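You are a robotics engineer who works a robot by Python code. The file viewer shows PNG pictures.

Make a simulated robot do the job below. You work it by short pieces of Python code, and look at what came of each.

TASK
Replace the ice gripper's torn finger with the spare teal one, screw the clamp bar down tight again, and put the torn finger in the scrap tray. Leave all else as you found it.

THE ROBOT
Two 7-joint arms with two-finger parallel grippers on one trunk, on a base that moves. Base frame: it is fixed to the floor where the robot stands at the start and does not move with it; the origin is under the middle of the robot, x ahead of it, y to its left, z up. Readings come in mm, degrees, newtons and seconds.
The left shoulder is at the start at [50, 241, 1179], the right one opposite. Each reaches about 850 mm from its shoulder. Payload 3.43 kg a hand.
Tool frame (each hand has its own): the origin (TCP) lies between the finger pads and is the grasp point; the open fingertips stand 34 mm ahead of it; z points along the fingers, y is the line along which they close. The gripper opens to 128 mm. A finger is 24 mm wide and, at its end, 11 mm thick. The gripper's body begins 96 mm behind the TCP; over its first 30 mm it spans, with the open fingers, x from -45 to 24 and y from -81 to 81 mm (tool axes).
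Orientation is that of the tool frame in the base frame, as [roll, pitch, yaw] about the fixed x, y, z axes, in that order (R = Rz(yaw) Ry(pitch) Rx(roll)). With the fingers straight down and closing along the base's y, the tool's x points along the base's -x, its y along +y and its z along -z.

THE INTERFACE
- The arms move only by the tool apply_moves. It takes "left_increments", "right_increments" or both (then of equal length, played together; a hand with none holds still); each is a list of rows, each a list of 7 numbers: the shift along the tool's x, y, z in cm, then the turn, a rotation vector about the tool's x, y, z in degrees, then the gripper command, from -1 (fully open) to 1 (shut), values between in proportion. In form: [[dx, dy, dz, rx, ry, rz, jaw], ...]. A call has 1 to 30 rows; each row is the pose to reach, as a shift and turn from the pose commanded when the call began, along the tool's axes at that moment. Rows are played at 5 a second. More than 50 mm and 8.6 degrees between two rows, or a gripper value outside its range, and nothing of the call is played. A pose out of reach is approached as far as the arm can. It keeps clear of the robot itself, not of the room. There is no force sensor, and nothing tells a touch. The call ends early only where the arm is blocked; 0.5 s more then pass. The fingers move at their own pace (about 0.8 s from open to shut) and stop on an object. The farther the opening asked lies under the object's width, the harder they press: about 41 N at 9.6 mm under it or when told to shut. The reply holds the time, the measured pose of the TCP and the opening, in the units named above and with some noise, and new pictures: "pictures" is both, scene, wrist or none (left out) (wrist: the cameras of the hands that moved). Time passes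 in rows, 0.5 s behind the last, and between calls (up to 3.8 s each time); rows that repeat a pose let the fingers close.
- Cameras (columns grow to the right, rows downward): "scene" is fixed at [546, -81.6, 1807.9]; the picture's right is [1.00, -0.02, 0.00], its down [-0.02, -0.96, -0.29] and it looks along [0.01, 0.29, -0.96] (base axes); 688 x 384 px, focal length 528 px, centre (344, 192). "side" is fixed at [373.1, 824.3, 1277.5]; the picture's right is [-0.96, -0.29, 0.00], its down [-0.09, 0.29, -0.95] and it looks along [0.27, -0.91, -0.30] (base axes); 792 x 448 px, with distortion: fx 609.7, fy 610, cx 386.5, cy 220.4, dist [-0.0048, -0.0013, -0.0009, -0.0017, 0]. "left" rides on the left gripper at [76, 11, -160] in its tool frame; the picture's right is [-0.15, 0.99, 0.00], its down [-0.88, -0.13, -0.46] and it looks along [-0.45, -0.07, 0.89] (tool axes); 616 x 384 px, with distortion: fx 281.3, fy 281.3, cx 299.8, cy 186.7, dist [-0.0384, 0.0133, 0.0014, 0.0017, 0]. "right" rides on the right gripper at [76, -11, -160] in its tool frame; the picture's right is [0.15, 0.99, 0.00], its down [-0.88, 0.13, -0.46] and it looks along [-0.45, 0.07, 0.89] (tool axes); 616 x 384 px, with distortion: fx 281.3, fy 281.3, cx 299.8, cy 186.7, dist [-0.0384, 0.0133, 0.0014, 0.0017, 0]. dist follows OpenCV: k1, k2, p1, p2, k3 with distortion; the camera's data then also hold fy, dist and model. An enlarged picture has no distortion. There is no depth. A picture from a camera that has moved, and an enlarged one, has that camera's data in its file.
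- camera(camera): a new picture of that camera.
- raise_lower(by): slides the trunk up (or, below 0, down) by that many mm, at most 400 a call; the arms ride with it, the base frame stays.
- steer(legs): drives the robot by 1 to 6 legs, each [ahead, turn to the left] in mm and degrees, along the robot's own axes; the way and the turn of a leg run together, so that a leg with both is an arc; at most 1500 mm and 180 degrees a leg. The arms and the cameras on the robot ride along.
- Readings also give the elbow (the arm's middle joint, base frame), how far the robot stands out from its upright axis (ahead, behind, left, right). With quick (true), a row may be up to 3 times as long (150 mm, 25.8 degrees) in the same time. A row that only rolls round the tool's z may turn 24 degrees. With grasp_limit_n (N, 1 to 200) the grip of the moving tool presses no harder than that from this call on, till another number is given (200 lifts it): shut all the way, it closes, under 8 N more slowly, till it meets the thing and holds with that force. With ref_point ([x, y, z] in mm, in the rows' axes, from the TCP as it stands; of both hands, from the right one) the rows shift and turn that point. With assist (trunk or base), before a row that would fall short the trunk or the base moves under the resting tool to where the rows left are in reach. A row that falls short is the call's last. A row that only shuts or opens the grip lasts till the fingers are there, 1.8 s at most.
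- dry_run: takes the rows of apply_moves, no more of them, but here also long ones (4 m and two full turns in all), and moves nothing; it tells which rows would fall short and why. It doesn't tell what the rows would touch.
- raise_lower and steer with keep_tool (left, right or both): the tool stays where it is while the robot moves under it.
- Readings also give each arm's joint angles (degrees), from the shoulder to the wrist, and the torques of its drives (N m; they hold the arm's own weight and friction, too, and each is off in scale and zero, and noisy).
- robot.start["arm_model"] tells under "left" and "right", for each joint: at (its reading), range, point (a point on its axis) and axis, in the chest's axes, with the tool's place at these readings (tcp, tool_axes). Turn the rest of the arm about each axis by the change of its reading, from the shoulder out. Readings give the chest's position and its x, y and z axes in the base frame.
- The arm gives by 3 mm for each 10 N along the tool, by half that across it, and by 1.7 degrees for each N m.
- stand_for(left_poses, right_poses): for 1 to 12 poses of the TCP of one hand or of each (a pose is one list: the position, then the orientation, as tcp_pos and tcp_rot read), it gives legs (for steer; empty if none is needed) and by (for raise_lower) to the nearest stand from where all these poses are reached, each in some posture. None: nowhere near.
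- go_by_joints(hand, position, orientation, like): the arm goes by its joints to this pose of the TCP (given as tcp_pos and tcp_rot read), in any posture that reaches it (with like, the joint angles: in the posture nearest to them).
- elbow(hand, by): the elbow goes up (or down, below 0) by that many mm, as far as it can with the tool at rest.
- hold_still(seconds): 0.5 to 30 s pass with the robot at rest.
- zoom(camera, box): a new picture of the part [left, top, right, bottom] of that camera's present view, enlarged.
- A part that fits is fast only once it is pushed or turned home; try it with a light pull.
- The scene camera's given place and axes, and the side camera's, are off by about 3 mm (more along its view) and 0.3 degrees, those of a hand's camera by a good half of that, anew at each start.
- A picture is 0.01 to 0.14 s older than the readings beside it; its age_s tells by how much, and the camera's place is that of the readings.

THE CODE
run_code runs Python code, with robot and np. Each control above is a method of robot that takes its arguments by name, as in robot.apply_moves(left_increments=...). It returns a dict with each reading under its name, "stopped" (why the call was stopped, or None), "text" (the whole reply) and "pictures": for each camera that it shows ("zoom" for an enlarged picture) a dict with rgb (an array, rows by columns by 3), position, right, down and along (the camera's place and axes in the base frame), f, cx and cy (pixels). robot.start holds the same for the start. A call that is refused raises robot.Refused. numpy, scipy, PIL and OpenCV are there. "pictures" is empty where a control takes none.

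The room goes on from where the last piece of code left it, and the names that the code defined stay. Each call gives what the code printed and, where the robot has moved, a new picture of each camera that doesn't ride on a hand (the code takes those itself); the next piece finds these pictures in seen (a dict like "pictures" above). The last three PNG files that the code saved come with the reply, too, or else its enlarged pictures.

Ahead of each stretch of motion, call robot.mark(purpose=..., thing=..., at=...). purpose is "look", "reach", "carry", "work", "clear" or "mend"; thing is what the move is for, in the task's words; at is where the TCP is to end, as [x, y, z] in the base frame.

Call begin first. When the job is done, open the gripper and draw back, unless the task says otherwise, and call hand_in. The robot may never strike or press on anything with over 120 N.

Request:
begin()

```text
The code runs in /workdir/runs/start0.
time_s: 0.0
left_tcp_pos: [346.4, 272.7, 1196.1]
left_tcp_rot: [-180.0, 0.0, 180.0]
left_finger_gap: 127.8
left_joint angles: [-9.6, 135.6, 36.8, 108.2, -40.8, 92.6, -141.3]
left_joint torques: [7.21, 5.19, 3.83, -4.67, 0.06, 0.04, -0.03]
left_elbow: [106.8, 451.3, 1403.0]
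right_tcp_pos: [364.7, -74.6, 1139.3]
right_tcp_rot: [-180.0, 0.0, 179.9]
right_finger_gap: 128.1
right_joint angles: [100.7, 22.4, -64.9, 104.0, -71.7, 115.2, -92.0]
right_joint torques: [12.15, 0.95, 6.39, -0.33, -0.06, 0.07, 0.15]
right_elbow: [338.5, -342.8, 1242.4]
trunk travel left (down, up): [-350.0, 51.0]
robot x, y, heading: [-1.4, 1.3, -0.2]
stands out: [413.0, 280.0, 524.0, 407.0]
chest position: [0.7, 0.1, 1178.5]
chest axes: [[1.0, 0.0, 0.0], [0.0, 1.0, 0.0], [0.0, 0.0, 1.0]]
at 0 s; pictures: scene, side
```

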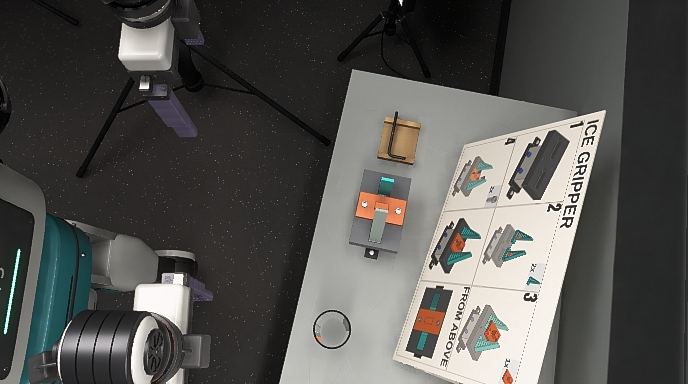

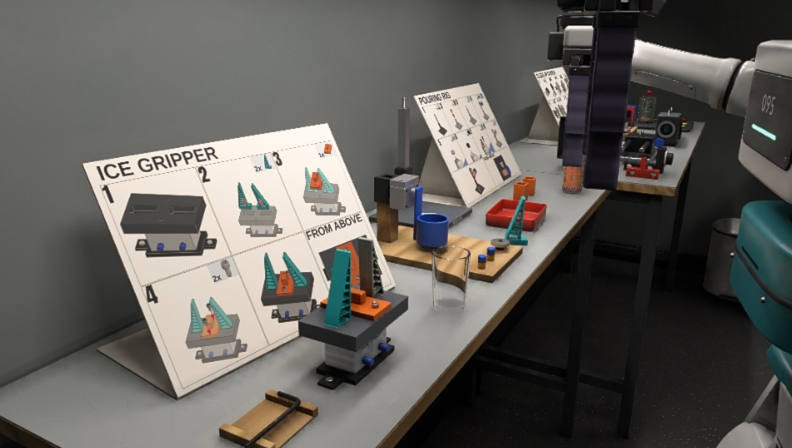

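```python
from PIL import Image
print(robot.start.keys())
print(robot.start['arm_model'])
def sv(p,name):
    Image.fromarray(p['rgb']).save(name)
r=robot.zoom(camera='scene',box=[320,160,450,270]); sv(r['pictures']['zoom'],'a.png'); print({k:v for k,v in r['pictures']['zoom'].items() if k!='rgb'}, r['pictures']['zoom']['rgb'].shape)
r=robot.zoom(camera='side',box=[270,220,440,400]); sv(r['pictures']['zoom'],'b.png')
r=robot.zoom(camera='side',box=[70,110,410,410]); sv(r['pictures']['zoom'],'c.png')
```

```text
dict_keys(['stopped', 'text', 'time_s', 'left_tcp_pos', 'left_tcp_rot', 'left_finger_gap', 'left_joint angles', 'left_joint torques', 'left_elbow', 'right_tcp_pos', 'right_tcp_rot', 'right_finger_gap', 'right_joint angles', 'right_joint torques', 'right_elbow', 'trunk travel left (down, up)', 'robot x, y, heading', 'stands out', 'chest position', 'chest axes', 'pictures', 'arm_model'])
{'left': {'at': [-9.64, 135.6, 36.79, 108.18, -40.81, 92.58, -141.31], 'range': [[-66.0, 170.0], [-23.0, 147.0], [-147.0, 147.0], [2.0, 144.0], [-164.0, 164.0], [-115.0, 115.0], [-172.0, 172.0]], 'point': [[50.0, 176.7, 0.0], [50.0, 241.1, 0.0], [61.1, 306.2, 65.5], [104.3, 449.5, 223.9], [186.8, 400.2, 243.4], [345.8, 272.7, 252.6], [345.8, 272.7, 197.6]], 'axis': [[0.0, -1.0, 0.0], [0.9859, 0.0, -0.1675], [-0.1197, -0.6997, -0.7043], [0.4965, 0.5722, -0.6528], [-0.7795, 0.6247, -0.0453], [0.6254, 0.7803, 0.0001], [-0.0003, 0.0001, 1.0]], 'slides': [False, False, False, False, False, False, False], 'tcp': [345.9, 272.7, 16.6], 'tool_axes': [[-1.0, 0.0003, -0.0003], [0.0003, 1.0, -0.0001], [0.0003, -0.0001, -1.0]]}, 'right': {'at': [100.74, 22.39, -64.87, 104.01, -71.72, 115.16, -91.97], 'range': [[-66.0, 170.0], [-23.0, 147.0], [-147.0, 147.0], [2.0, 144.0], [-164.0, 164.0], [-115.0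, 115.0], [-172.0, 172.0]], 'point': [[50.0, -176.8, 0.0], [50.0, -241.2, 0.0], [134.5, -276.6, 16.0], [336.8, -342.5, 63.0], [358.8, -259.0, 109.5], [365.3, -74.5, 196.3], [365.3, -74.5, 141.3]], 'axis': [[0.0, -1.0, 0.0], [0.1863, 0.0, -0.9825], [0.9084, -0.3809, 0.1723], [-0.3276, -0.3926, 0.8594], [0.032, 0.9044, 0.4254], [-0.9994, 0.0353, 0.0001], [-0.0001, 0.0002, -1.0]], 'slides': [False, False, False, False, False, False, False], 'tcp': [365.3, -74.4, -39.7], 'tool_axes': [[-1.0, 0.001, 0.0001], [0.001, 1.0, 0.0002], [-0.0001, 0.0002, -1.0]]}}
{'position': array([ 546. ,  -81.6, 1807.9]), 'right': array([ 0.9998, -0.0194,  0.    ]), 'down': array([-0.0185, -0.9557, -0.2938]), 'along': array([ 0.0057,  0.2937, -0.9559]), 'f': 1841.5, 'cx': 200.9, 'cy': 111.7, 'age_s': 0.073} (384, 688, 3)
at 0 s; pictures: a.png, b.png, c.png
```

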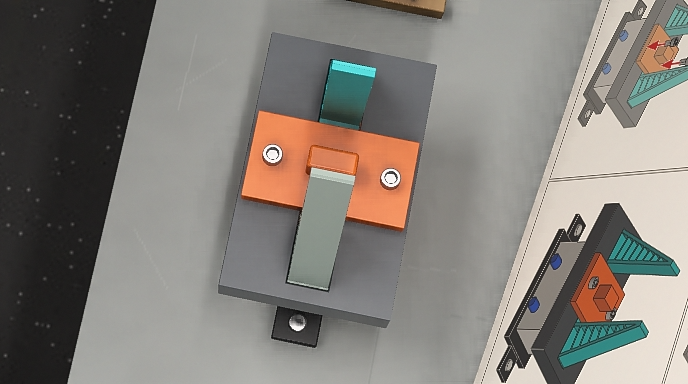

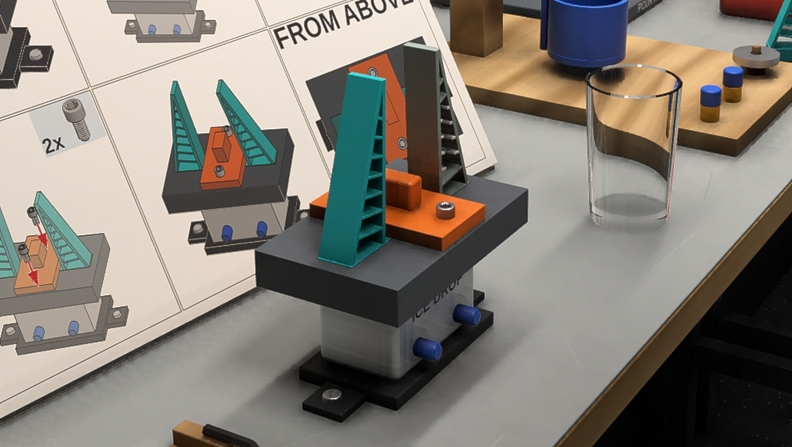

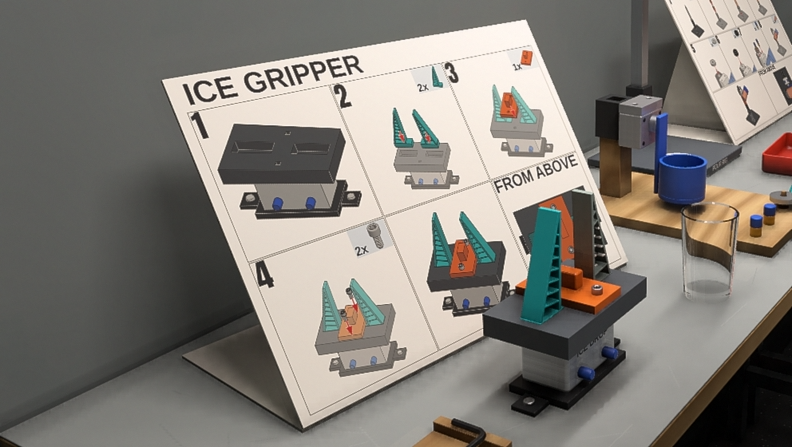

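```python
def zm(cam,box,name=None):
    r=robot.zoom(camera=cam,box=box); p=r['pictures']['zoom']
    if name: sv(p,name)
    return p
z1=zm('side',[460,160,580,270],'a.png')
z2=zm('side',[100,160,290,280],'b.png')
z3=zm('side',[270,130,380,240],'c.png')
```

```text
at 0 s; pictures: a.png, b.png, c.png
```

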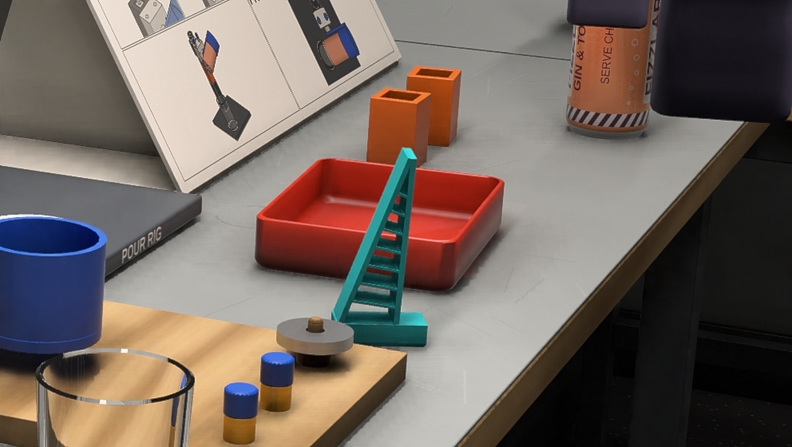

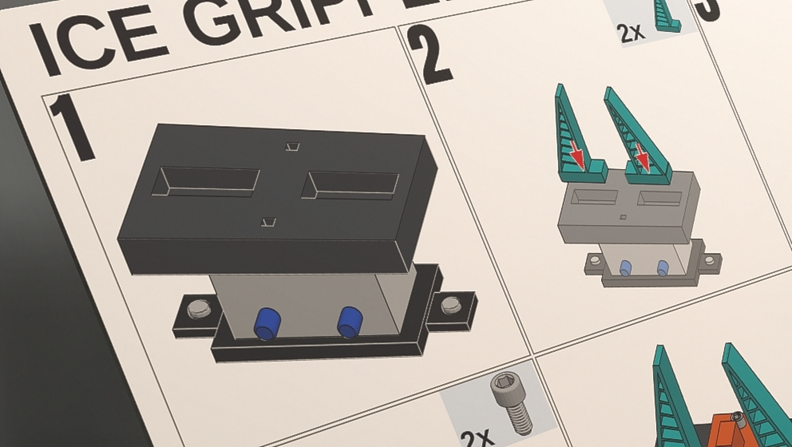

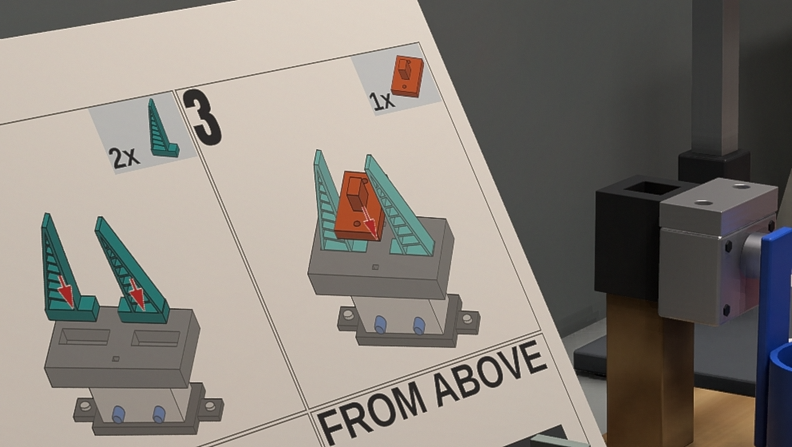

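```python
z4=zm('scene',[355,100,445,175],'a.png')
z5=zm('scene',[400,110,610,384],'b.png')
z6=zm('side',[205,370,335,448],'c.png')
```

```text
at 0 s; pictures: a.png, b.png, c.png
```

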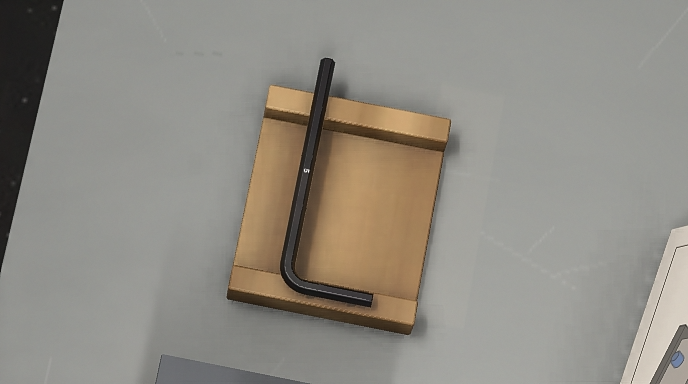

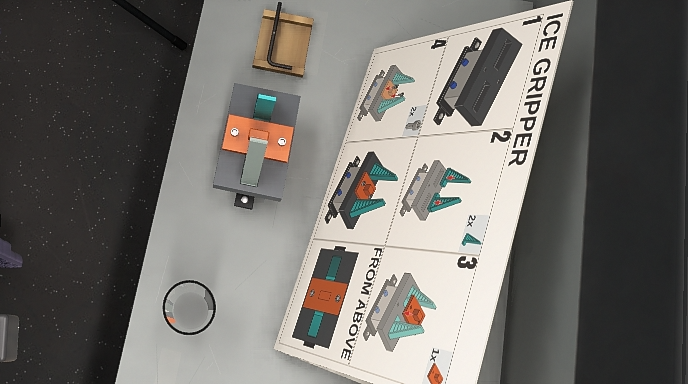

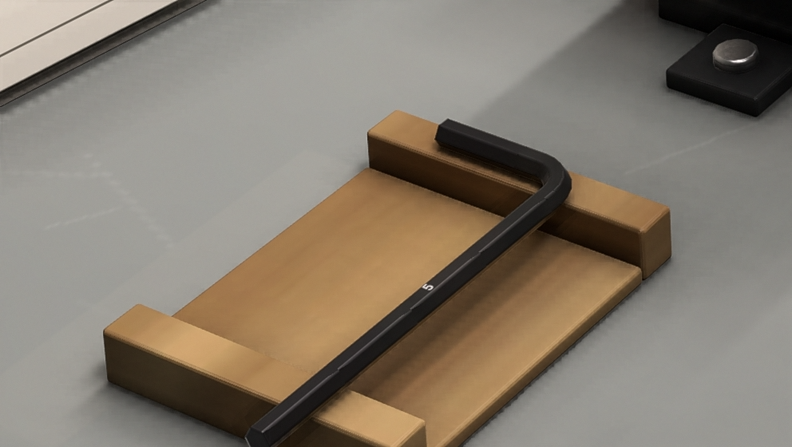

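```python
z7=zm('scene',[352,183,412,235],'a.png')
z8=zm('side',[310,275,410,335],'b.png')
z9=zm('side',[500,60,720,220],'c.png')
for z in (z7,z8,z9): print({k:v for k,v in z.items() if k!='rgb'})
print({k:v for k,v in robot.start['pictures']['side'].items() if k!='rgb'})
```

```text
{'position': array([ 546. ,  -81.6, 1807.9]), 'right': array([ 0.9998, -0.0194,  0.    ]), 'down': array([-0.0185, -0.9557, -0.2938]), 'along': array([ 0.0057,  0.2937, -0.9559]), 'f': 3895.5, 'cx': 63.4, 'cy': 66.5, 'age_s': 0.073}
{'position': array([ 373.1,  824.3, 1277.5]), 'right': array([-0.9578, -0.2876,  0.    ]), 'down': array([-0.086 ,  0.2866, -0.9542]), 'along': array([ 0.2744, -0.9139, -0.2992]), 'f': 4537.0, 'cx': 592.8, 'cy': -406.3, 'age_s': 0.08}
{'position': array([ 373.1,  824.3, 1277.5]), 'right': array([-0.9578, -0.2876,  0.    ]), 'down': array([-0.086 ,  0.2866, -0.9542]), 'along': array([ 0.2744, -0.9139, -0.2992]), 'f': 1699.0, 'cx': -229.2, 'cy': 447.7, 'age_s': 0.08}
{'position': array([ 373.1,  824.3, 1277.5]), 'right': array([-0.9578, -0.2876,  0.    ]), 'down': array([-0.086 ,  0.2866, -0.9542]), 'along': array([ 0.2744, -0.9139, -0.2992]), 'f': 609.7, 'cx': 386.5, 'cy': 220.4, 'fy': 610.0, 'dist': array([-0.0048, -0.0013, -0.0009, -0.0017,  0.    ]), 'model': 'radial', 'age_s': 0.08}
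at 0 s; pictures: a.png, b.png, c.png
```

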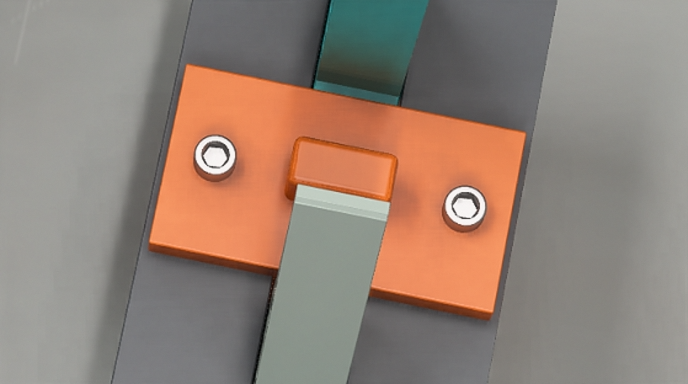

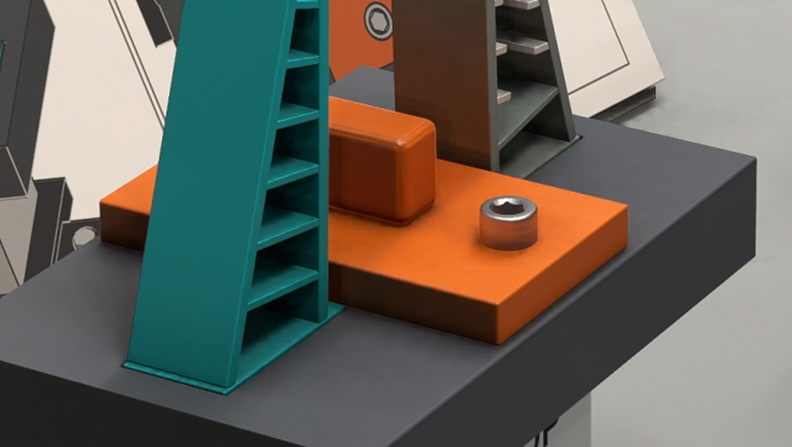

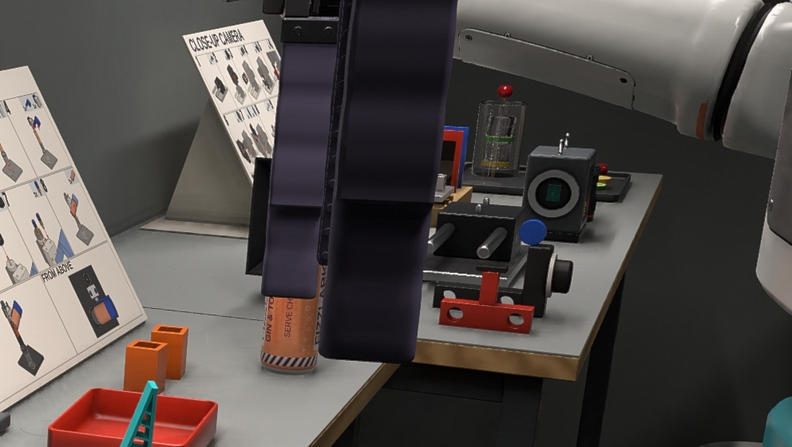

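```python
import cv2
from scipy.spatial.transform import Rotation as Rot
np.set_printoptions(precision=2,suppress=True,linewidth=160)
def Kd(p):
    K=np.array([[p['f'],0,p['cx']],[0,p.get('fy',p['f']),p['cy']],[0,0,1.]])
    return K,np.array(p.get('dist',np.zeros(5)),float)
def Rc(p):
    M=np.array([p['right'],p['down'],p['along']],float).T
    U,_,Vt=np.linalg.svd(M); return U@Vt
def ray(p,uv):
    K,d=Kd(p)
    n=cv2.undistortPoints(np.array([[uv]],float),K,d)[0,0]
    v=Rc(p)@np.array([n[0],n[1],1]); return np.array(p['position'],float),v/np.linalg.norm(v)
def onz(p,uv,z):
    o,v=ray(p,uv); return o+v*(z-o[2])/v[2]
def tri(*obs):
    A=np.zeros((3,3));b=np.zeros(3);L=[]
    for p,uv in obs:
        o,v=ray(p,uv);M=np.eye(3)-np.outer(v,v);A+=M;b+=M@o;L.append((o,M))
    x=np.linalg.solve(A,b); return x,[round(float(np.linalg.norm(M@(x-o))),2) for o,M in L]
def proj(p,X):
    K,d=Kd(p); X=np.atleast_2d(np.array(X,float))
    Xc=(X-np.array(p['position']))@Rc(p)
    return cv2.projectPoints(Xc,np.zeros(3),np.zeros(3),K,d)[0][:,0,:]
print('screwA',tri((z7,(215,156)),(z8,(508,207))))
print('bar xl yh',tri((z7,(187,65)),(z8,(498,305))))
print('bar xl yl',tri((z7,(151,241)),(z8,(627,204))))
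print('bar xh yh',tri((z7,(526,132)),(z8,(100,203))))
zs=zm('scene',[320,160,450,270]); zd=zm('side',[270,220,440,400])
print('plate xl yh',tri((zs,(272,33)),(zd,(398,290))))
print('plate xh yh',tri((zs,(436,65)),(zd,(256,250))))
print('plate xl yl',tri((zs,(219,285)),(zd,(528,188))))
print('teal top',tri((zs,(333,60)),(zd,(386,76))),tri((zs,(376,68)),(zd,(349,72))))
print('torn top',tri((zs,(312,168)),(zd,(438,47))),tri((zs,(355,176)),(zd,(405,42))))
print('key long end',tri((z4,(327,60)),(z6,(257,435))))
print('key short end',tri((z4,(372,300)),(z6,(443,128))))
print('rest c',tri((z4,(228,291)),(z6,(670,208))),tri((z4,(412,326)),(z6,(397,110))),tri((z4,(451,120)),(z6,(105,328))))
sc0=robot.start['pictures']['scene'];sd0=robot.start['pictures']['side']
print('glass rim',tri((sc0,(332,329)),(sd0,(451,252))))
```

```text
screwA (array([586.36, 160.08, 950.51]), [1.04, 1.04])
bar xl yh (array([580.68, 183.8 , 944.4 ]), [0.89, 0.89])
bar xl yl (array([571.13, 141.67, 944.91]), [0.79, 0.79])
bar xh yh (array([658.31, 166.17, 944.29]), [0.78, 0.78])
plate xl yh (array([588.5, 226.9, 936.9]), [0.9, 0.9])
plate xh yh (array([669.51, 208.39, 936.87]), [0.65, 0.65])
plate xl yl (array([559.23,  98.92, 936.99]), [1.05, 1.05])
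teal top (array([ 610.21,  181.91, 1025.35]), [0.16, 0.16]) (array([ 630.02,  178.42, 1023.98]), [0.42, 0.42])
torn top (array([ 599.49,  132.29, 1024.6 ]), [0.37, 0.37]) (array([ 618.46,  128.45, 1024.12]), [0.51, 0.51])
key long end (array([658.02, 366.67, 874.77]), [1.12, 1.12])
key short end (array([669.94, 269.48, 874.18]), [1.1, 1.1])
rest c (array([617.46, 275.74, 869.75]), [1.26, 1.26]) (array([684.88, 260.59, 870.05]), [1.28, 1.28]) (array([703.87, 342.73, 870.64]), [0.79, 0.79])
glass rim (array([529.13, -43.27, 952.14]), [1.27, 1.27])
at 0 s; pictures: 014_zoom.png, 015_zoom.png
```

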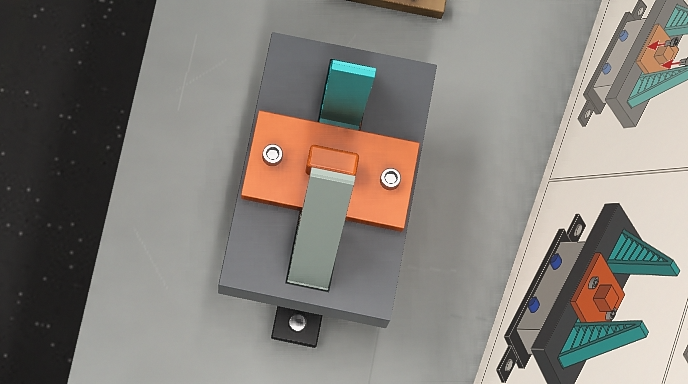

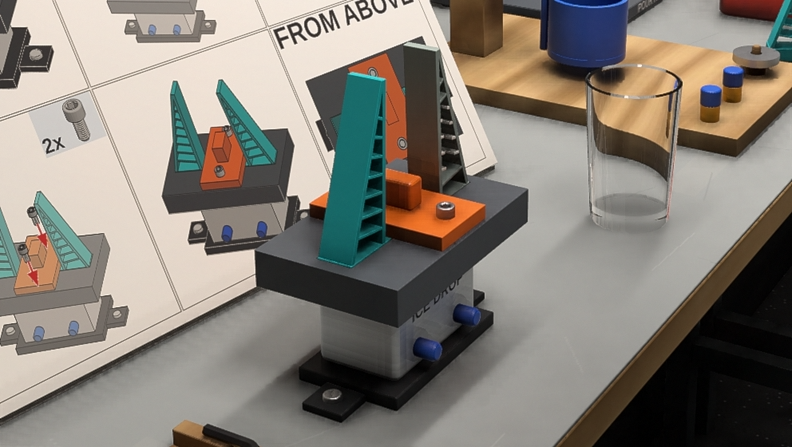

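```python
l0=robot.camera(camera='left')['pictures']['left']; r0=robot.camera(camera='right')['pictures']['right']
Image.fromarray(np.vstack([l0['rgb'],r0['rgb']])).resize((1232,1536),Image.LANCZOS).save('a.png')
print({k:v for k,v in r0.items() if k!='rgb'})
print('rest bottom',tri((z4,(228,298)),(z6,(671,257))))
print('tab screw', )
for zb in (855,860):
    print(zb,'spare foot',onz(z1,(426,346),zb),onz(z1,(335,340),zb),'tray',onz(z1,(258,266),zb),onz(z1,(447,291),zb),onz(z1,(500,228),zb))
    print(' edge',onz(sc0,(352,70),zb),onz(sc0,(281,383),zb),onz(sd0,(385,445),zb),onz(sd0,(600,205),zb))
```

```text
{'position': array([ 289.5,  -84.8, 1298.4]), 'right': array([-0.15,  0.99,  0.  ]), 'down': array([0.88, 0.13, 0.46]), 'along': array([ 0.45,  0.07, -0.89]), 'f': 281.3, 'cx': 299.8, 'cy': 186.7, 'fy': 281.3, 'dist': array([-0.04,  0.01,  0.  ,  0.  ,  0.  ]), 'model': 'radial', 'age_s': 0.027}
rest bottom (array([617.69, 276.78, 859.19]), [0.78, 0.78])
tab screw
855 spare foot [ 434.47 -386.22  855.  ] [ 479.48 -382.13  855.  ] tray [ 533.88 -493.67  855.  ] [ 430.29 -478.99  855.  ] [ 408.58 -606.64  855.  ]
 edge [572.99 470.5  855.  ] [ 437.98 -126.46  855.  ] [531.96 300.3  855.  ] [ 281.59 -744.83  855.  ]
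860 spare foot [ 433.75 -371.9   860.  ] [ 478.22 -367.86  860.  ] tray [ 531.98 -478.07  860.  ] [ 429.62 -463.57  860.  ] [ 408.16 -589.7   860.  ]
 edge [572.84 467.6  860.  ] [ 438.55 -126.23  860.  ] [530.08 306.5  860.  ] [ 282.67 -726.26  860.  ]
at 0 s; pictures: a.png
```

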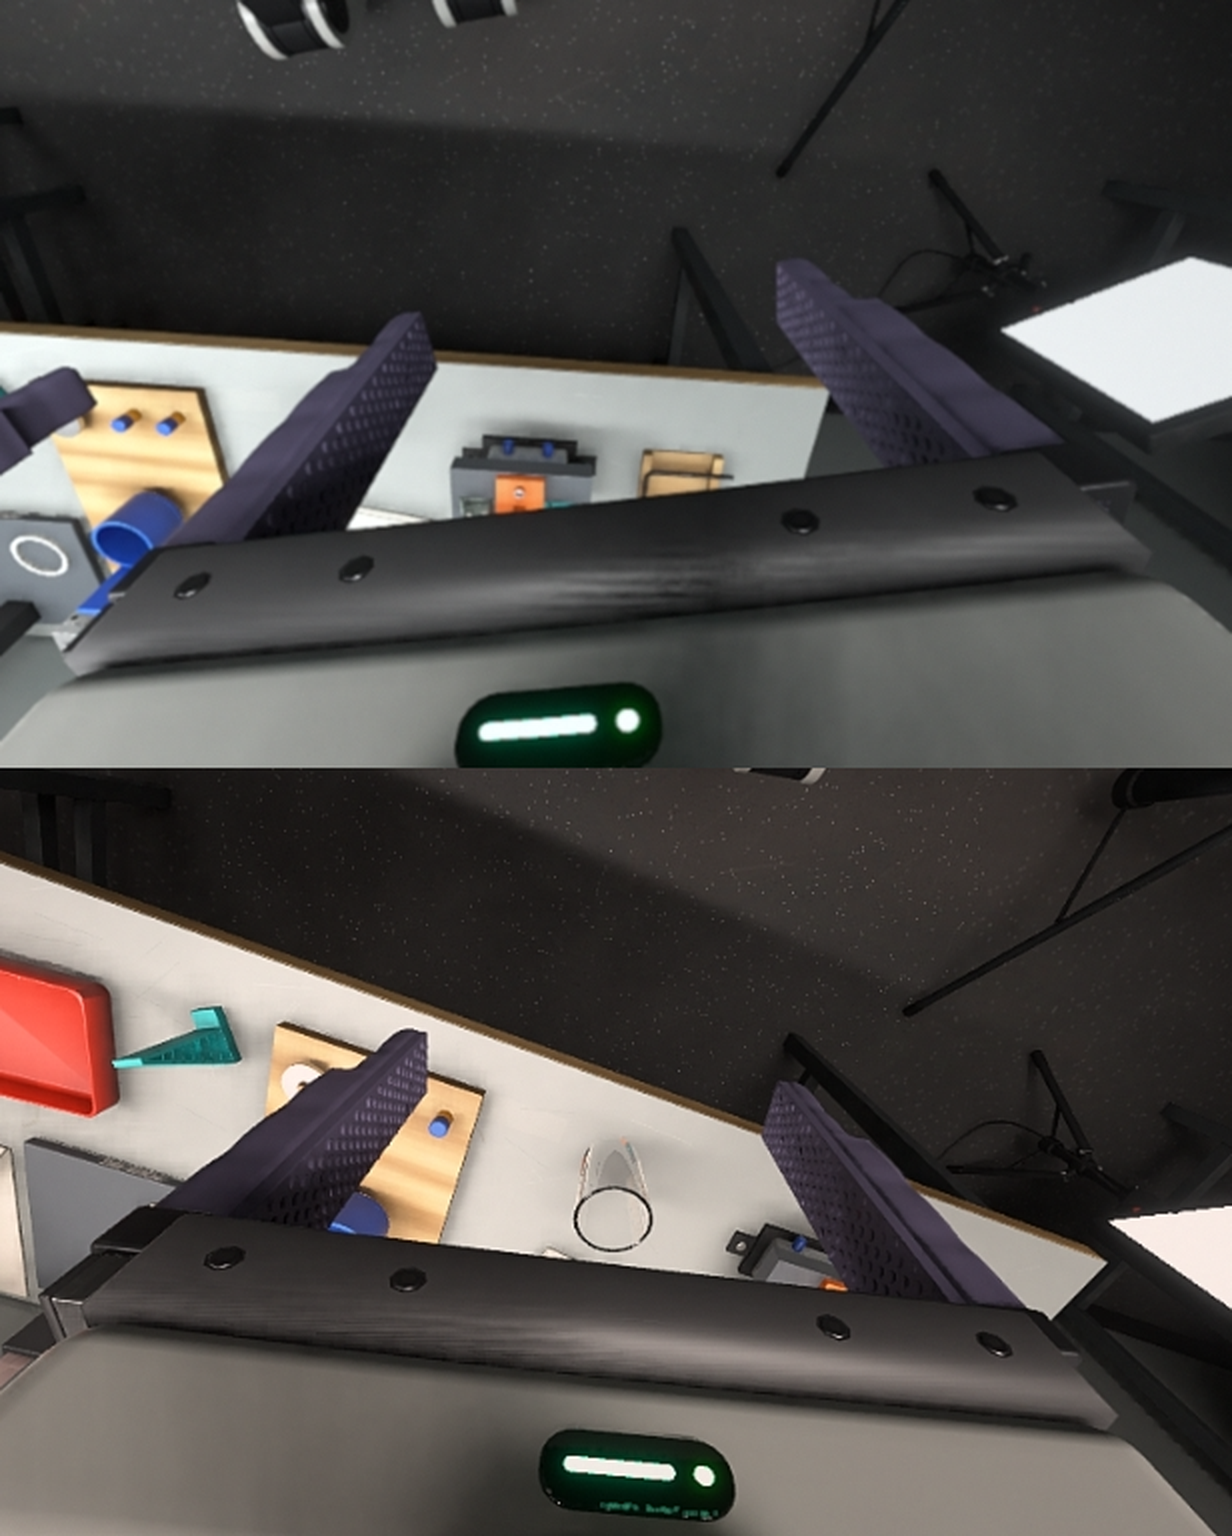

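```python
zr1=zm('right',[40,100,140,165],'a.png')
zs1=zm('side',[495,190,545,252],'b.png')
zl1=zm('left',[215,205,375,265],'c.png')
for n,uv in dict(leg=(340,115),tripod=(390,89),wheel=(147,28),wheel2=(238,10),leg2=(5,150)).items(): print(n,onz(l0,uv,0))
print(onz(r0,(396,134),0),onz(r0,(453,122),0),onz(r0,(20,40),0),onz(r0,(390,5),0))
```

```text
leg [600.92 430.38   0.  ]
tripod [514.14 669.69   0.  ]
wheel [ 104.21 -351.45    0.  ]
wheel2 [102.03  49.84   0.  ]
leg2 [  511.91 -1308.04     0.  ]
[603.55 425.93   0.  ] [506.42 674.55   0.  ] [  435.55 -1250.22     0.  ] [ 98.82 247.49   0.  ]
at 0 s; pictures: a.png, b.png, c.png
```

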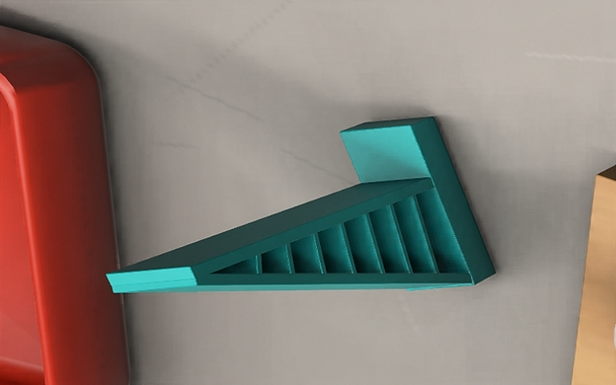

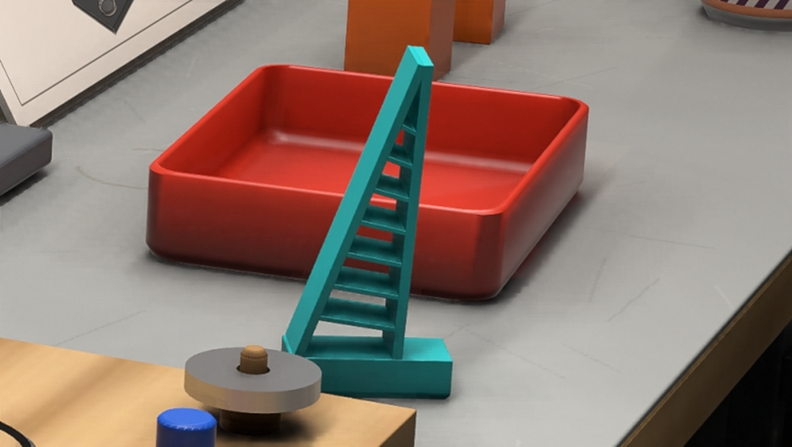

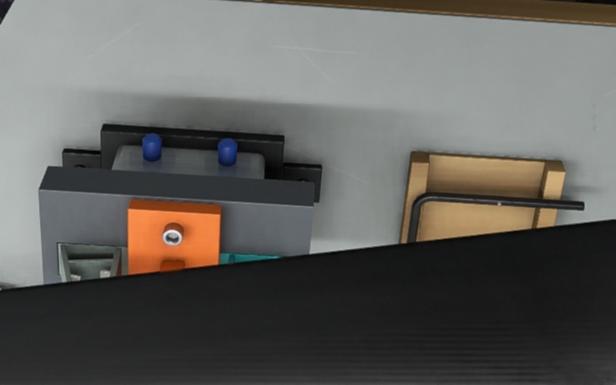

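```python
sp={}
for n,a,b in [('toe top +y',(413,125),(452,362)),('toe top -y',(340,133),(444,339)),('toe bot +y',(435,117),(451,398)),('top +y in',(190,267),(433,65)),('top +y out',(199,285),(414,65)),('top -y in',(106,274),(424,47)),('top -y out',(114,292),(406,46)),('root in +y',(431,178),(403,360))]:
    sp[n]=tri((zr1,a),(zs1,b)); print(n,sp[n])
print('heel',onz(zr1,(495,274),sp['toe bot +y'][0][2]),onz(zr1,(474,286),sp['toe top +y'][0][2]))
AM=robot.start['arm_model']
def fk(hand,q,pts=False):
    m=AM[hand]; T=np.eye(4); P=[]
    for i in range(7):
        a=np.array(m['axis'][i],float);a/=np.linalg.norm(a);p=np.array(m['point'][i],float)
        P.append(T[:3,:3]@p+T[:3,3])
        R=Rot.from_rotvec(a*np.radians(q[i]-m['at'][i])).as_matrix()
        Ti=np.eye(4);Ti[:3,:3]=R;Ti[:3,3]=p-R@p;T=T@Ti
    T0=np.eye(4);T0[:3,:3]=np.array(m['tool_axes']).T;T0[:3,3]=m['tcp']
    return (T@T0,np.array(P)) if pts else T@T0
def pose(pos,rpy):
    T=np.eye(4);T[:3,:3]=Rot.from_euler('xyz',rpy,degrees=True).as_matrix();T[:3,3]=pos;return T
def rpy(T): return Rot.from_matrix(T[:3,:3]).as_euler('xyz',degrees=True)
def frame(pos,z,x):
    z=np.array(z,float);z/=np.linalg.norm(z);x=np.array(x,float);x=x-z*(x@z);x/=np.linalg.norm(x)
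    T=np.eye(4);T[:3,0]=x;T[:3,1]=np.cross(z,x);T[:3,2]=z;T[:3,3]=pos;return T
def dirv(a): return np.array([np.cos(np.radians(a)),np.sin(np.radians(a)),0])
def down(pos,a): return frame(pos,[0,0,-1],dirv(a))   # a: heading of the tool's x (camera side)
from scipy.optimize import least_squares
def chestT(x,y,h,z=1178.5): return pose([x,y,z],[0,0,h])
def ik(hand,T,Tc,q0,w=0.02):
    Tt=np.linalg.inv(Tc)@T; rg=np.array(AM[hand]['range'])
    def f(q):
        F=fk(hand,q); return np.r_[F[:3,3]-Tt[:3,3],300*Rot.from_matrix(F[:3,:3]@Tt[:3,:3].T).as_rotvec(),w*(q-np.array(q0))]
    s=least_squares(f,np.clip(q0,rg[:,0]+2.1,rg[:,1]-2.1),bounds=(rg[:,0]+2,rg[:,1]-2))
    return s.x,np.linalg.norm(s.fun[:6])
print(robot.start['text'])
```

```text
toe top +y (array([ 434.15, -362.08,  874.32]), [0.85, 0.85])
toe top -y (array([ 438.35, -380.99,  874.77]), [1.49, 1.49])
toe bot +y (array([ 434.17, -362.63,  863.72]), [1.33, 1.33])
top +y in (array([ 444.64, -359.99,  959.64]), [0.65, 0.65])
top +y out (array([ 449.33, -359.53,  959.18]), [0.26, 0.26])
top -y in (array([ 448.72, -378.42,  959.76]), [0.89, 0.89])
top -y out (array([ 453.28, -378.03,  959.6 ]), [0.55, 0.55])
root in +y (array([ 447.64, -359.33,  874.68]), [1.23, 1.23])
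heel [ 478.98 -353.48  863.72] [ 478.81 -353.18  874.32]
time_s: 0.0
left_tcp_pos: [346.4, 272.7, 1196.1]
left_tcp_rot: [-180.0, 0.0, 180.0]
left_finger_gap: 127.8
left_joint angles: [-9.6, 135.6, 36.8, 108.2, -40.8, 92.6, -141.3]
left_joint torques: [7.21, 5.19, 3.83, -4.67, 0.06, 0.04, -0.03]
left_elbow: [106.8, 451.3, 1403.0]
right_tcp_pos: [364.7, -74.6, 1139.3]
right_tcp_rot: [-180.0, 0.0, 179.9]
right_finger_gap: 128.1
right_joint angles: [100.7, 22.4, -64.9, 104.0, -71.7, 115.2, -92.0]
right_joint torques: [12.15, 0.95, 6.39, -0.33, -0.06, 0.07, 0.15]
right_elbow: [338.5, -342.8, 1242.4]
trunk travel left (down, up): [-350.0, 51.0]
robot x, y, heading: [-1.4, 1.3, -0.2]
stands out: [413.0, 280.0, 524.0, 407.0]
chest position: [0.7, 0.1, 1178.5]
chest axes: [[1.0, 0.0, 0.0], [0.0, 1.0, 0.0], [0.0, 0.0, 1.0]]
at 0 s; pictures: none, as the robot has not moved
```

```python
rs=[robot.camera(camera='left') for i in range(8)]
print(np.array([r['left_tcp_pos']+r['left_tcp_rot'] if isinstance(r['left_tcp_pos'],list) else np.r_[r['left_tcp_pos'],r['left_tcp_rot']] for r in rs]))
print(np.array([r['left_joint torques'] for r in rs])); print([r['time_s'] for r in rs]); print(np.array([r['left_joint angles'] for r in rs]))
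print(rs[0]['text'])
p=rs[0]['pictures']['left']; print({k:(v.tolist() if hasattr(v,'tolist') else v) for k,v in p.items() if k!='rgb'})
zp=zm('side',[340,80,560,290],'a.png')
zq=zm('left',[0,170,140,340],'b.png')
print('board',onz(r0,(140,127),872),onz(r0,(244,162),872))
print('post base',onz(sd0,(388,242),872))
print('sheet',onz(sc0,(463,145),860),onz(sc0,(393,357),860),tri((sc0,(605,110)),(sd0,(83,162))))
print('tripod',onz(sc0,(80,176),0),onz(sc0,(328,143),0))
```

```text
Traceback (most recent call last):
  File "code9", line 3, in <module>
    print(np.array([r['left_tcp_pos']+r['left_tcp_rot'] if isinstance(r['left_tcp_pos'],list) else np.r_[r['left_tcp_pos'],r['left_tcp_rot']] for r in rs]))
                                                                      ~^^^^^^^^^^^^^^^^
KeyError: 'left_tcp_pos'
at 0 s; pictures: none, as the robot has not moved
```

```python
print(rs[0].keys(), rs[0]['text'])
for r in rs[:4]:
    p=r['pictures']['left']; print({k:(v.tolist() if hasattr(v,'tolist') else v) for k,v in p.items() if k in('position','right','down','along')})
zp=zm('side',[340,80,560,290],'a.png')
zq=zm('left',[0,170,140,340],'b.png')
print('board',onz(r0,(140,127),872),onz(r0,(244,162),872))
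print('post base',onz(sd0,(388,242),872))
print('sheet',onz(sc0,(463,145),860),onz(sc0,(393,357),860),tri((sc0,(605,110)),(sd0,(83,162))))
print('tripod',onz(sc0,(80,176),0),onz(sc0,(328,143),0))
print([m for m in dir(robot) if not m.startswith('_')])
```

```text
dict_keys(['stopped', 'text', 'taken', 'pictures']) taken
{'position': [269.3, 283.7, 1354.7], 'right': [0.1475, 0.9891, 0.0009], 'down': [0.8805, -0.1317, 0.4555], 'along': [0.4506, -0.0664, -0.8903]}
{'position': [269.3, 283.7, 1354.7], 'right': [0.1475, 0.9891, 0.0009], 'down': [0.8805, -0.1317, 0.4555], 'along': [0.4506, -0.0664, -0.8903]}
{'position': [269.3, 283.7, 1354.7], 'right': [0.1475, 0.9891, 0.0009], 'down': [0.8805, -0.1317, 0.4555], 'along': [0.4506, -0.0664, -0.8903]}
{'position': [269.3, 283.7, 1354.7], 'right': [0.1475, 0.9891, 0.0009], 'down': [0.8805, -0.1317, 0.4555], 'along': [0.4506, -0.0664, -0.8903]}
board [ 439.22 -313.76  872.  ] [ 474.77 -148.94  872.  ]
post base [ 700.66 -277.06  872.  ]
sheet [783.46 300.23 860.  ] [629.94 -87.95 860.  ] (array([ 924.14,  243.43, 1125.64]), [0.92, 0.92])
tripod [-397.34  553.01    0.  ] [501.4  664.24   0.  ]
['Refused', 'start']
at 0 s; pictures: a.png, b.png
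```

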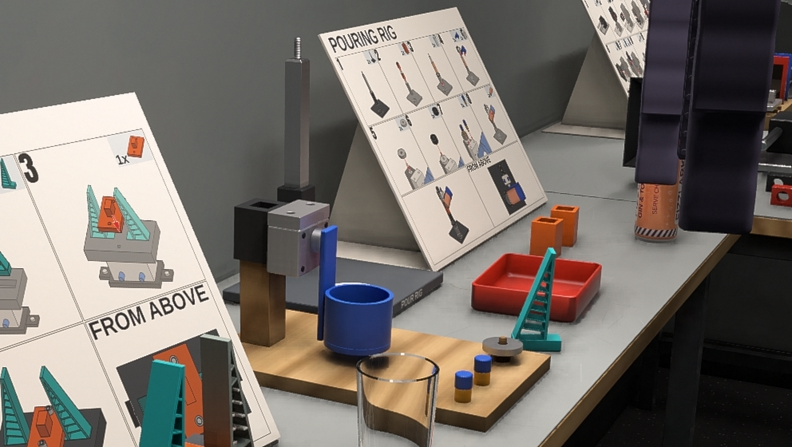

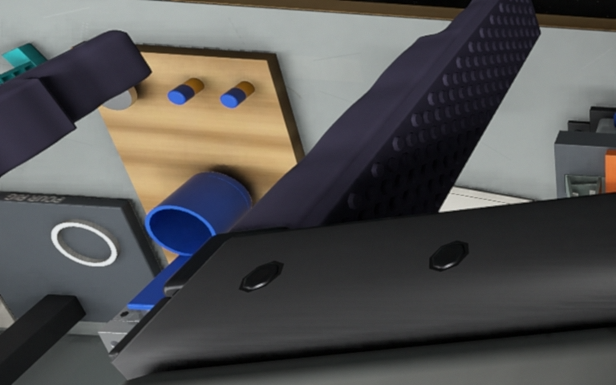

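```python
print('panel',tri((l0,(500.5,165)),(r0,(555,227))))
HU=-12.8; U=dirv(HU); V=dirv(HU+90); C=np.array([614.7,153.9,0]); Z=np.array([0,0,1.])
def B(u,v,z): return C+U*u+V*v+Z*z
def ikm(hand,T,Tc,q0,n=12,seed=0):
    rng=np.random.default_rng(seed); rg=np.array(AM[hand]['range']); out=[]
    for i in range(n):
        qi=np.array(q0,float) if i==0 else rng.uniform(rg[:,0],rg[:,1])
        q,e=ik(hand,T,Tc,qi,0.01)
        if e<1: out.append(q)
    return out
qR0=np.array(AM['right']['at']);qL0=np.array(AM['left']['at'])
from scipy.spatial.transform import Slerp
def interp(T0,T1,n):
    s=Slerp([0,1],Rot.from_matrix([T0[:3,:3],T1[:3,:3]])); o=[]
    for t in np.linspace(0,1,n+1)[1:]:
        T=np.eye(4);T[:3,:3]=s(t).as_matrix();T[:3,3]=T0[:3,3]*(1-t)+T1[:3,3]*t;o.append(T)
    return o
def track(hand,Ts,Tc,q):
    em=0
    for T in Ts:
        q,e=ik(hand,T,Tc,q,0.05); em=max(em,e)
    return q,em
for st in [(215,111,10),(220,130,5),(230,130,10)]:
    Tc=chestT(*st); print(st)
    T0=Tc@fk('right',qR0)
    for nm,T in dict(key257=down([650,327,900],257.4),key77=down([650,327,900],77.4),bar257=down(B(0,0,973),257.2),bar77=down(B(0,0,973),77.2),tray=down([470,-533,950],190),spare=down([455,-367,965],191.5),spare2=down([455,-367,965],11.5)).items():
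        q,e=track('right',interp(T0,T,8),Tc,qR0); print('  ',nm,q.round(0),round(e,1),(Tc@np.r_[fk('right',q,True)[1][3],1])[:3].round(0))
    T0=Tc@fk('left',qL0)
    for nm,T in dict(A=down(B(-27,0,1060),130),Bb=down(B(27,0,1060),130)).items():
        q,e=track('left',interp(T0,T,8),Tc,qL0); print('  ',nm,q.round(0),round(e,1),(Tc@np.r_[fk('left',q,True)[1][3],1])[:3].round(0))
```

```text
panel (array([724.94, 898.95, 490.81]), [0.44, 0.44])
(215, 111, 10)
   key257 [  89.  -13.  -97.   62.  -90.   82. -170.] 21.3 [ 584.   22. 1169.]
   key77 [ 83. -16. -89.  53. -97.  89.   2.] 0.0 [ 574.   36. 1145.]
   bar257 [  84.   18.  -78.  103.  -93.  101. -163.] 0.0 [ 615. -141. 1152.]
   bar77 [ 90.  19. -84. 103. -89.  96.  17.] 0.0 [ 616. -145. 1179.]
   tray [  10.  137.  -73.  121.  -90.   23. -170.] 115.7 [ 315. -345. 1390.]
   spare [  96.  127.  -88.  135.  -90.  100. -170.] 38.2 [ 184. -403. 1160.]
   spare2 [ 90. 133. -85. 131. -87.  94.  -3.] 6.0 [ 156. -390. 1178.]
   A [ -64.  145.   84.  118.  -68.   77. -158.] 100.5 [ 430.  558. 1293.]
   Bb [ -64.  145.   82.  113.  -69.   73. -164.] 126.5 [ 430.  558. 1292.]
(220, 130, 5)
   key257 [  89.  -15.  -98.   64.  -90.   82. -170.] 26.9 [ 574.   21. 1172.]
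   key77 [ 83. -19. -89.  53. -97.  89.  -0.] 0.0 [ 564.   39. 1146.]
   bar257 [  84.   15.  -78.  102.  -93.  101. -167.] 0.0 [ 598. -141. 1153.]
   bar77 [ 90.  16. -84. 102. -89.  95.  14.] 0.0 [ 599. -145. 1180.]
   tray [  11.  132.  -64.  118.  -90.   32. -170.] 120.5 [ 285. -348. 1372.]
   spare [  92.  120.  -86.  132.  -90.   97. -170.] 41.9 [ 180. -396. 1176.]
   spare2 [ 88. 125. -84. 127. -87.  93.  -4.] 0.0 [ 155. -385. 1185.]
   A [ -64.  145.   84.  119.  -67.   78. -153.] 88.3 [ 473.  556. 1293.]
   Bb [ -64.  145.   82.  113.  -69.   75. -159.] 111.1 [ 473.  556. 1292.]
(230, 130, 10)
   key257 [  88.  -10.  -96.   66.  -90.   84. -170.] 7.5 [ 605.   27. 1166.]
   key77 [ 83. -11. -89.  64. -97.  89.   7.] 0.0 [ 601.   30. 1142.]
   bar257 [  83.   21.  -77.  109.  -93.  102. -161.] 0.0 [ 627. -140. 1148.]
   bar77 [ 90.  22. -84. 109. -88.  96.  19.] 0.0 [ 628. -145. 1179.]
   tray [ -29.  139.  -79.   90. -150.  -49. -102.] 92.8 [ 468. -295. 1370.]
   spare [  89.  129.  -85.  135.  -90.   97. -170.] 54.4 [ 188. -379. 1182.]
   spare2 [ 91. 136. -86. 129. -87.  95.  -9.] 9.1 [ 156. -362. 1175.]
   A [ -64.  145.   85.  121.  -67.   75. -155.] 110.5 [ 445.  577. 1293.]
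   Bb [ -64.  145.   83.  116.  -69.   72. -161.] 134.9 [ 445.  577. 1292.]
at 0 s; pictures: none, as the robot has not moved
```

```python
def family(hand,T,Tc,qs):
    # sweep the null space by fixing joint 5 target
    out=[];rg=np.array(AM[hand]['range']);Tt=np.linalg.inv(Tc)@T
    sg=-1 if hand=='right' else 1
    q=np.array(qs,float)
    for j5 in [100,90,80,70,60,50,40,30]:
        def f(x):
            qq=np.r_[x[:4],sg*j5,x[4:]];F=fk(hand,qq)
            return np.r_[F[:3,3]-Tt[:3,3],300*Rot.from_matrix(F[:3,:3]@Tt[:3,:3].T).as_rotvec()]
        s=least_squares(f,np.r_[q[:4],q[5:]],method='lm',max_nfev=200)
        if np.linalg.norm(s.fun)<1:
            q=np.r_[s.x[:4],sg*j5,s.x[4:]];q=(q+180)%360-180
            out.append((q.copy(),np.min(np.r_[q-rg[:,0],rg[:,1]-q]),(Tc@np.r_[fk(hand,q,True)[1][3],1])[:3]))
    return out
import time;t=time.time()
for st in [(200,110,0),(190,110,-8),(215,140,-5)]:
    Tc=chestT(*st); print(st)
    for nm,T,qs in [('key77',down([650,327,900],77.4),[83,-16,-89,53,-97,89,2]),('key77t',frame([650,327,900]-12*V,V*.34-Z*.94,V),[83,-16,-89,53,-97,89,2]),('spare',down([455,-367,965],191.5),[90,100,-88,120,-90,100,-170]),('tray',down([470,-533,960],150),[90,100,-88,120,-90,100,-170])]:
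        print(' ',nm)
        for q,m,e in family('right',T,Tc,qs)[::2]: print('     ',q.round(0),round(m),e.round(0))
print(time.time()-t)
```

```text
(200, 110, 0)
  key77
      [  83.  -41.  -86.   16. -100.   87.  -21.] -18 [ 469.   87. 1153.]
      [  87.  -41. -103.   16.  -80.   85.  -21.] -18 [ 470.   88. 1161.]
      [  90.  -42. -121.   16.  -60.   82.  -22.] -19 [ 468.   90. 1168.]
      [  93.  -44. -139.   16.  -40.   80.  -23.] -21 [ 465.   93. 1174.]
  key77t
      [  81.  -11.  -89.   67. -100.   69.    1.] 12 [ 546.  -52. 1129.]
      [  94.  -13. -106.   67.  -80.   56.    1.] 10 [ 548.  -44. 1191.]
      [ 104.  -17. -121.   67.  -60.   45.   -4.] 6 [ 535.  -23. 1239.]
      [ 111.  -22. -132.   67.  -40.   39.  -13.] 1 [ 517.    0. 1269.]
  spare
      [ 150.  118. -127.  126. -100.  119. -177.] -5 [ 194. -412. 1058.]
      [  54.  115.  -59.  126.  -80.   79. -177.] -5 [ 164. -420. 1255.]
      [ 13. 135. -42. 126. -60.  50. 171.] 1 [ 218. -361. 1385.]
      [ -1. 147. -42. 126. -40.  37. 155.] 0 [ 271. -310. 1432.]
  tray
      [ 125.  107. -111.   90. -100.  103. -166.] 6 [ 194. -433. 1130.]
      [  56.  108.  -65.   90.  -80.   83. -166.] 6 [ 189. -431. 1230.]
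      [  18.  119.  -48.   90.  -60.   65. -173.] -1 [ 221. -410. 1312.]
      [ -1. 129. -47.  90. -40.  54. 176.] -4 [ 268. -383. 1360.]
(190, 110, -8)
  key77
  key77t
      [  79.  -24.  -86.   51. -100.   71.  -11.] -1 [ 493.  -31. 1125.]
      [  89.  -24. -102.   51.  -80.   61.  -11.] -1 [ 497.  -29. 1169.]
      [  98.  -27. -116.   51.  -60.   53.  -15.] -4 [ 491.  -16. 1206.]
      [ 105.  -31. -128.   51.  -40.   47.  -21.] -8 [ 479.    2. 1233.]
  spare
      [-178.  110. -164.  120. -100.  115. -174.] -112 [ 188. -429. 1076.]
      [-167.   76.  162.  120.  -80.   80. -174.] -101 [ 166. -435. 1250.]
      [175.  50. 162. 120. -60.  53. 175.] -15 [ 208. -379. 1372.]
      [167.  34. 157. 120. -40.  40. 160.] -10 [ 254. -324. 1421.]
  tray
      [-172.   99. -175.   85. -100.  102. -164.] -106 [ 189. -443. 1136.]
      [ 178.   81.  175.   85.  -80.   84. -164.] -28 [ 185. -442. 1226.]
      [ 168.   64.  165.   85.  -60.   67. -170.] -18 [ 212. -421. 1302.]
      [160.  51. 157.  85. -40.  57. 180.] -10 [ 253. -392. 1348.]
(215, 140, -5)
  key77
      [  82.  -35.  -87.   35. -100.   89.  -13.] -12 [ 501.   66. 1145.]
      [  89.  -35. -103.   35.  -80.   83.  -13.] -12 [ 502.   68. 1171.]
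      [  96.  -37. -118.   35.  -60.   77.  -15.] -14 [ 496.   75. 1195.]
      [ 102.  -41. -134.   35.  -40.   72.  -19.] -18 [ 485.   88. 1213.]
  key77t
      [  80.  -11.  -89.   72. -100.   70.    0.] 12 [ 546.  -52. 1128.]
      [  95.  -13. -107.   72.  -80.   55.    0.] 10 [ 548.  -42. 1197.]
      [ 106.  -18. -120.   72.  -60.   44.   -5.] 5 [ 534.  -19. 1247.]
      [ 114.  -23. -131.   72.  -40.   36.  -14.] 0 [ 516.    7. 1279.]
  spare
      [ 154.  113. -134.  120. -100.  116.  178.] -6 [ 183. -391. 1075.]
      [ 47. 110. -52. 120. -80.  80. 178.] -6 [ 160. -395. 1251.]
      [  9. 131. -36. 120. -60.  53. 167.] 5 [ 210. -344. 1373.]
      [ -5. 145. -37. 120. -40.  40. 152.] 2 [ 264. -297. 1422.]
  tray
      [ 142.  100. -128.   83. -100.  102. -171.] 1 [ 202. -410. 1139.]
      [  39.  102.  -47.   83.  -80.   84. -171.] 1 [ 198. -408. 1225.]
      [   5.  114.  -33.   83.  -60.   68. -177.] -5 [ 225. -391. 1298.]
      [-10. 126. -36.  83. -40.  58. 173.] -1 [ 268. -367. 1344.]
3.9451968669891357
at 0 s; pictures: none, as the robot has not moved
```

```python
st=(215,115,12);Tc=chestT(*st)
qK,e=ik('right',down([650,327,900],77.4),Tc,[83,-16,-89,53,-97,89,2]);print(qK,e)
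for nm,u in (('A',-27),('B',27)):
    for q,m,e in family('left',down(B(u,0,1060),0),Tc,[90,20,85,100,90,100,0])[::2]: print(nm,q.round(0),round(m),e.round(0))
qA=family('left',down(B(-27,0,1060),0),Tc,[90,20,85,100,90,100,0])[2][0]
rgR=np.array(AM['right']['range'])
res=[]
for x,y,z in [(560,180,1130),(600,200,1130),(620,260,1130),(560,260,1130),(620,150,1150)]:
  for h in (0,30,60,90,120):
    for tl in (0,25,45):
        zp=dirv(h)*np.cos(np.radians(tl))-Z*np.sin(np.radians(tl))
        kz=-Z*np.cos(np.radians(tl))-dirv(h)*np.sin(np.radians(tl))
        P=np.array([x,y,z],float)
        Tp=frame(P-zp*28,zp,kz); ks=Tp[:3,1]
        Td=frame(P-kz*64,kz,-ks)
        best=None
        for s in ([83,0,-89,70,-97,89,2],[83,0,-89,70,-60,40,100],[83,0,-89,70,-60,40,-100],[83,20,-89,90,0,40,0],[60,20,-60,90,60,40,0]):
            q,e=ik('right',Tp,Tc,s,0.02)
            if e<1:
                d=np.abs(q-qK).sum()
                if best is None or d<best[0]: best=(d,q)
        ql,e=ik('left',Td,Tc,qA,0.02)
        if best and e<1: res.append((best[0]+np.abs(ql-qA)[:6].sum(),(x,y,z,h,tl),best[1].round(0),ql.round(0)))
res.sort(key=lambda r:r[0])
for r in res[:25]: print(round(r[0]),*r[1:])
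```

```text
[ 83.32 -11.93 -88.55  57.85 -97.04  88.91   4.36] 0.0018167663604721272
A [  76.  -74. -134.  -80.  100. -119.  166.] -82 [ 340.   79. 1148.]
A [ 141.  -75.  -50.  -80.   80. -102.  166.] -82 [ 307.   71. 1238.]
A [163. -60.  -9. -80.  60. -85. 172.] -82 [ 295.  102. 1330.]
A [ 163.  -45.   10.  -80.   40.  -74. -178.] -82 [ 305.  159. 1396.]
B [ 74. -73.  47.  80. 100. 117. -15.] -50 [ 376.   97. 1164.]
B [136. -74. 127.  80.  80. 100. -15.] -51 [ 351.   90. 1242.]
B [159. -60. 169.  80.  60.  83.  -9.] -37 [ 343.  117. 1320.]
B [ 160.  -45. -172.   80.   40.   72.    1.] -25 [ 352.  165. 1376.]
539 (620, 150, 1150, 0, 0) [ 143.  -18. -113.  136. -110.  113.  -20.] [ 118.   -2.  -74.   66.  111. -113.  155.]
552 (560, 180, 1130, 0, 25) [133.  -9. -90. 129. -96. 113. -36.] [ 126.   -3. -106.   58.  149. -113.  140.]
570 (560, 260, 1130, 0, 25) [ 130.  -19.  -91.  112. -102.  113.  -44.] [ 129.    9. -111.   66.  147. -113.  134.]
616 (620, 260, 1130, 30, 25) [ 123.   10.  -96.  134. -129.   89.  -67.] [ 121.   10. -104.   53.  143. -113.  157.]
616 (560, 260, 1130, 30, 25) [ 130.    1.  -92.  137. -120.   93.  -56.] [ 120.   22.  -95.   75.  141. -109.  170.]
636 (620, 260, 1130, 30, 0) [ 137.  -13. -122.  138. -149.  101.  -28.] [ 133.   17. -104.   81.  131.  -97.  170.]
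640 (560, 180, 1130, 30, 45) [114.  20. -71. 138. -99.  99. -80.] [ 112.    8.  -99.   55.  156. -113.  168.]
680 (560, 260, 1130, 30, 0) [ 137.  -21. -111.  140. -138.  111.  -26.] [ 148.   20. -115.   96.  143.  -88.  170.]
723 (560, 180, 1130, 0, 0) [  2. -17. -81. 130. -93. -91.  33.] [ 113.    8.  -69.   89.  114. -113.  168.]
723 (600, 200, 1130, 0, 0) [ -0. -21. -72. 125. -90. -82.  34.] [ 113.    9.  -72.   82.  111. -113.  159.]
737 (620, 260, 1130, 0, 0) [  28.  -21.  -74.  112.  -73. -103.   44.] [ 114.   17.  -76.   81.  111. -113.  150.]
at 0 s; pictures: none, as the robot has not moved
```

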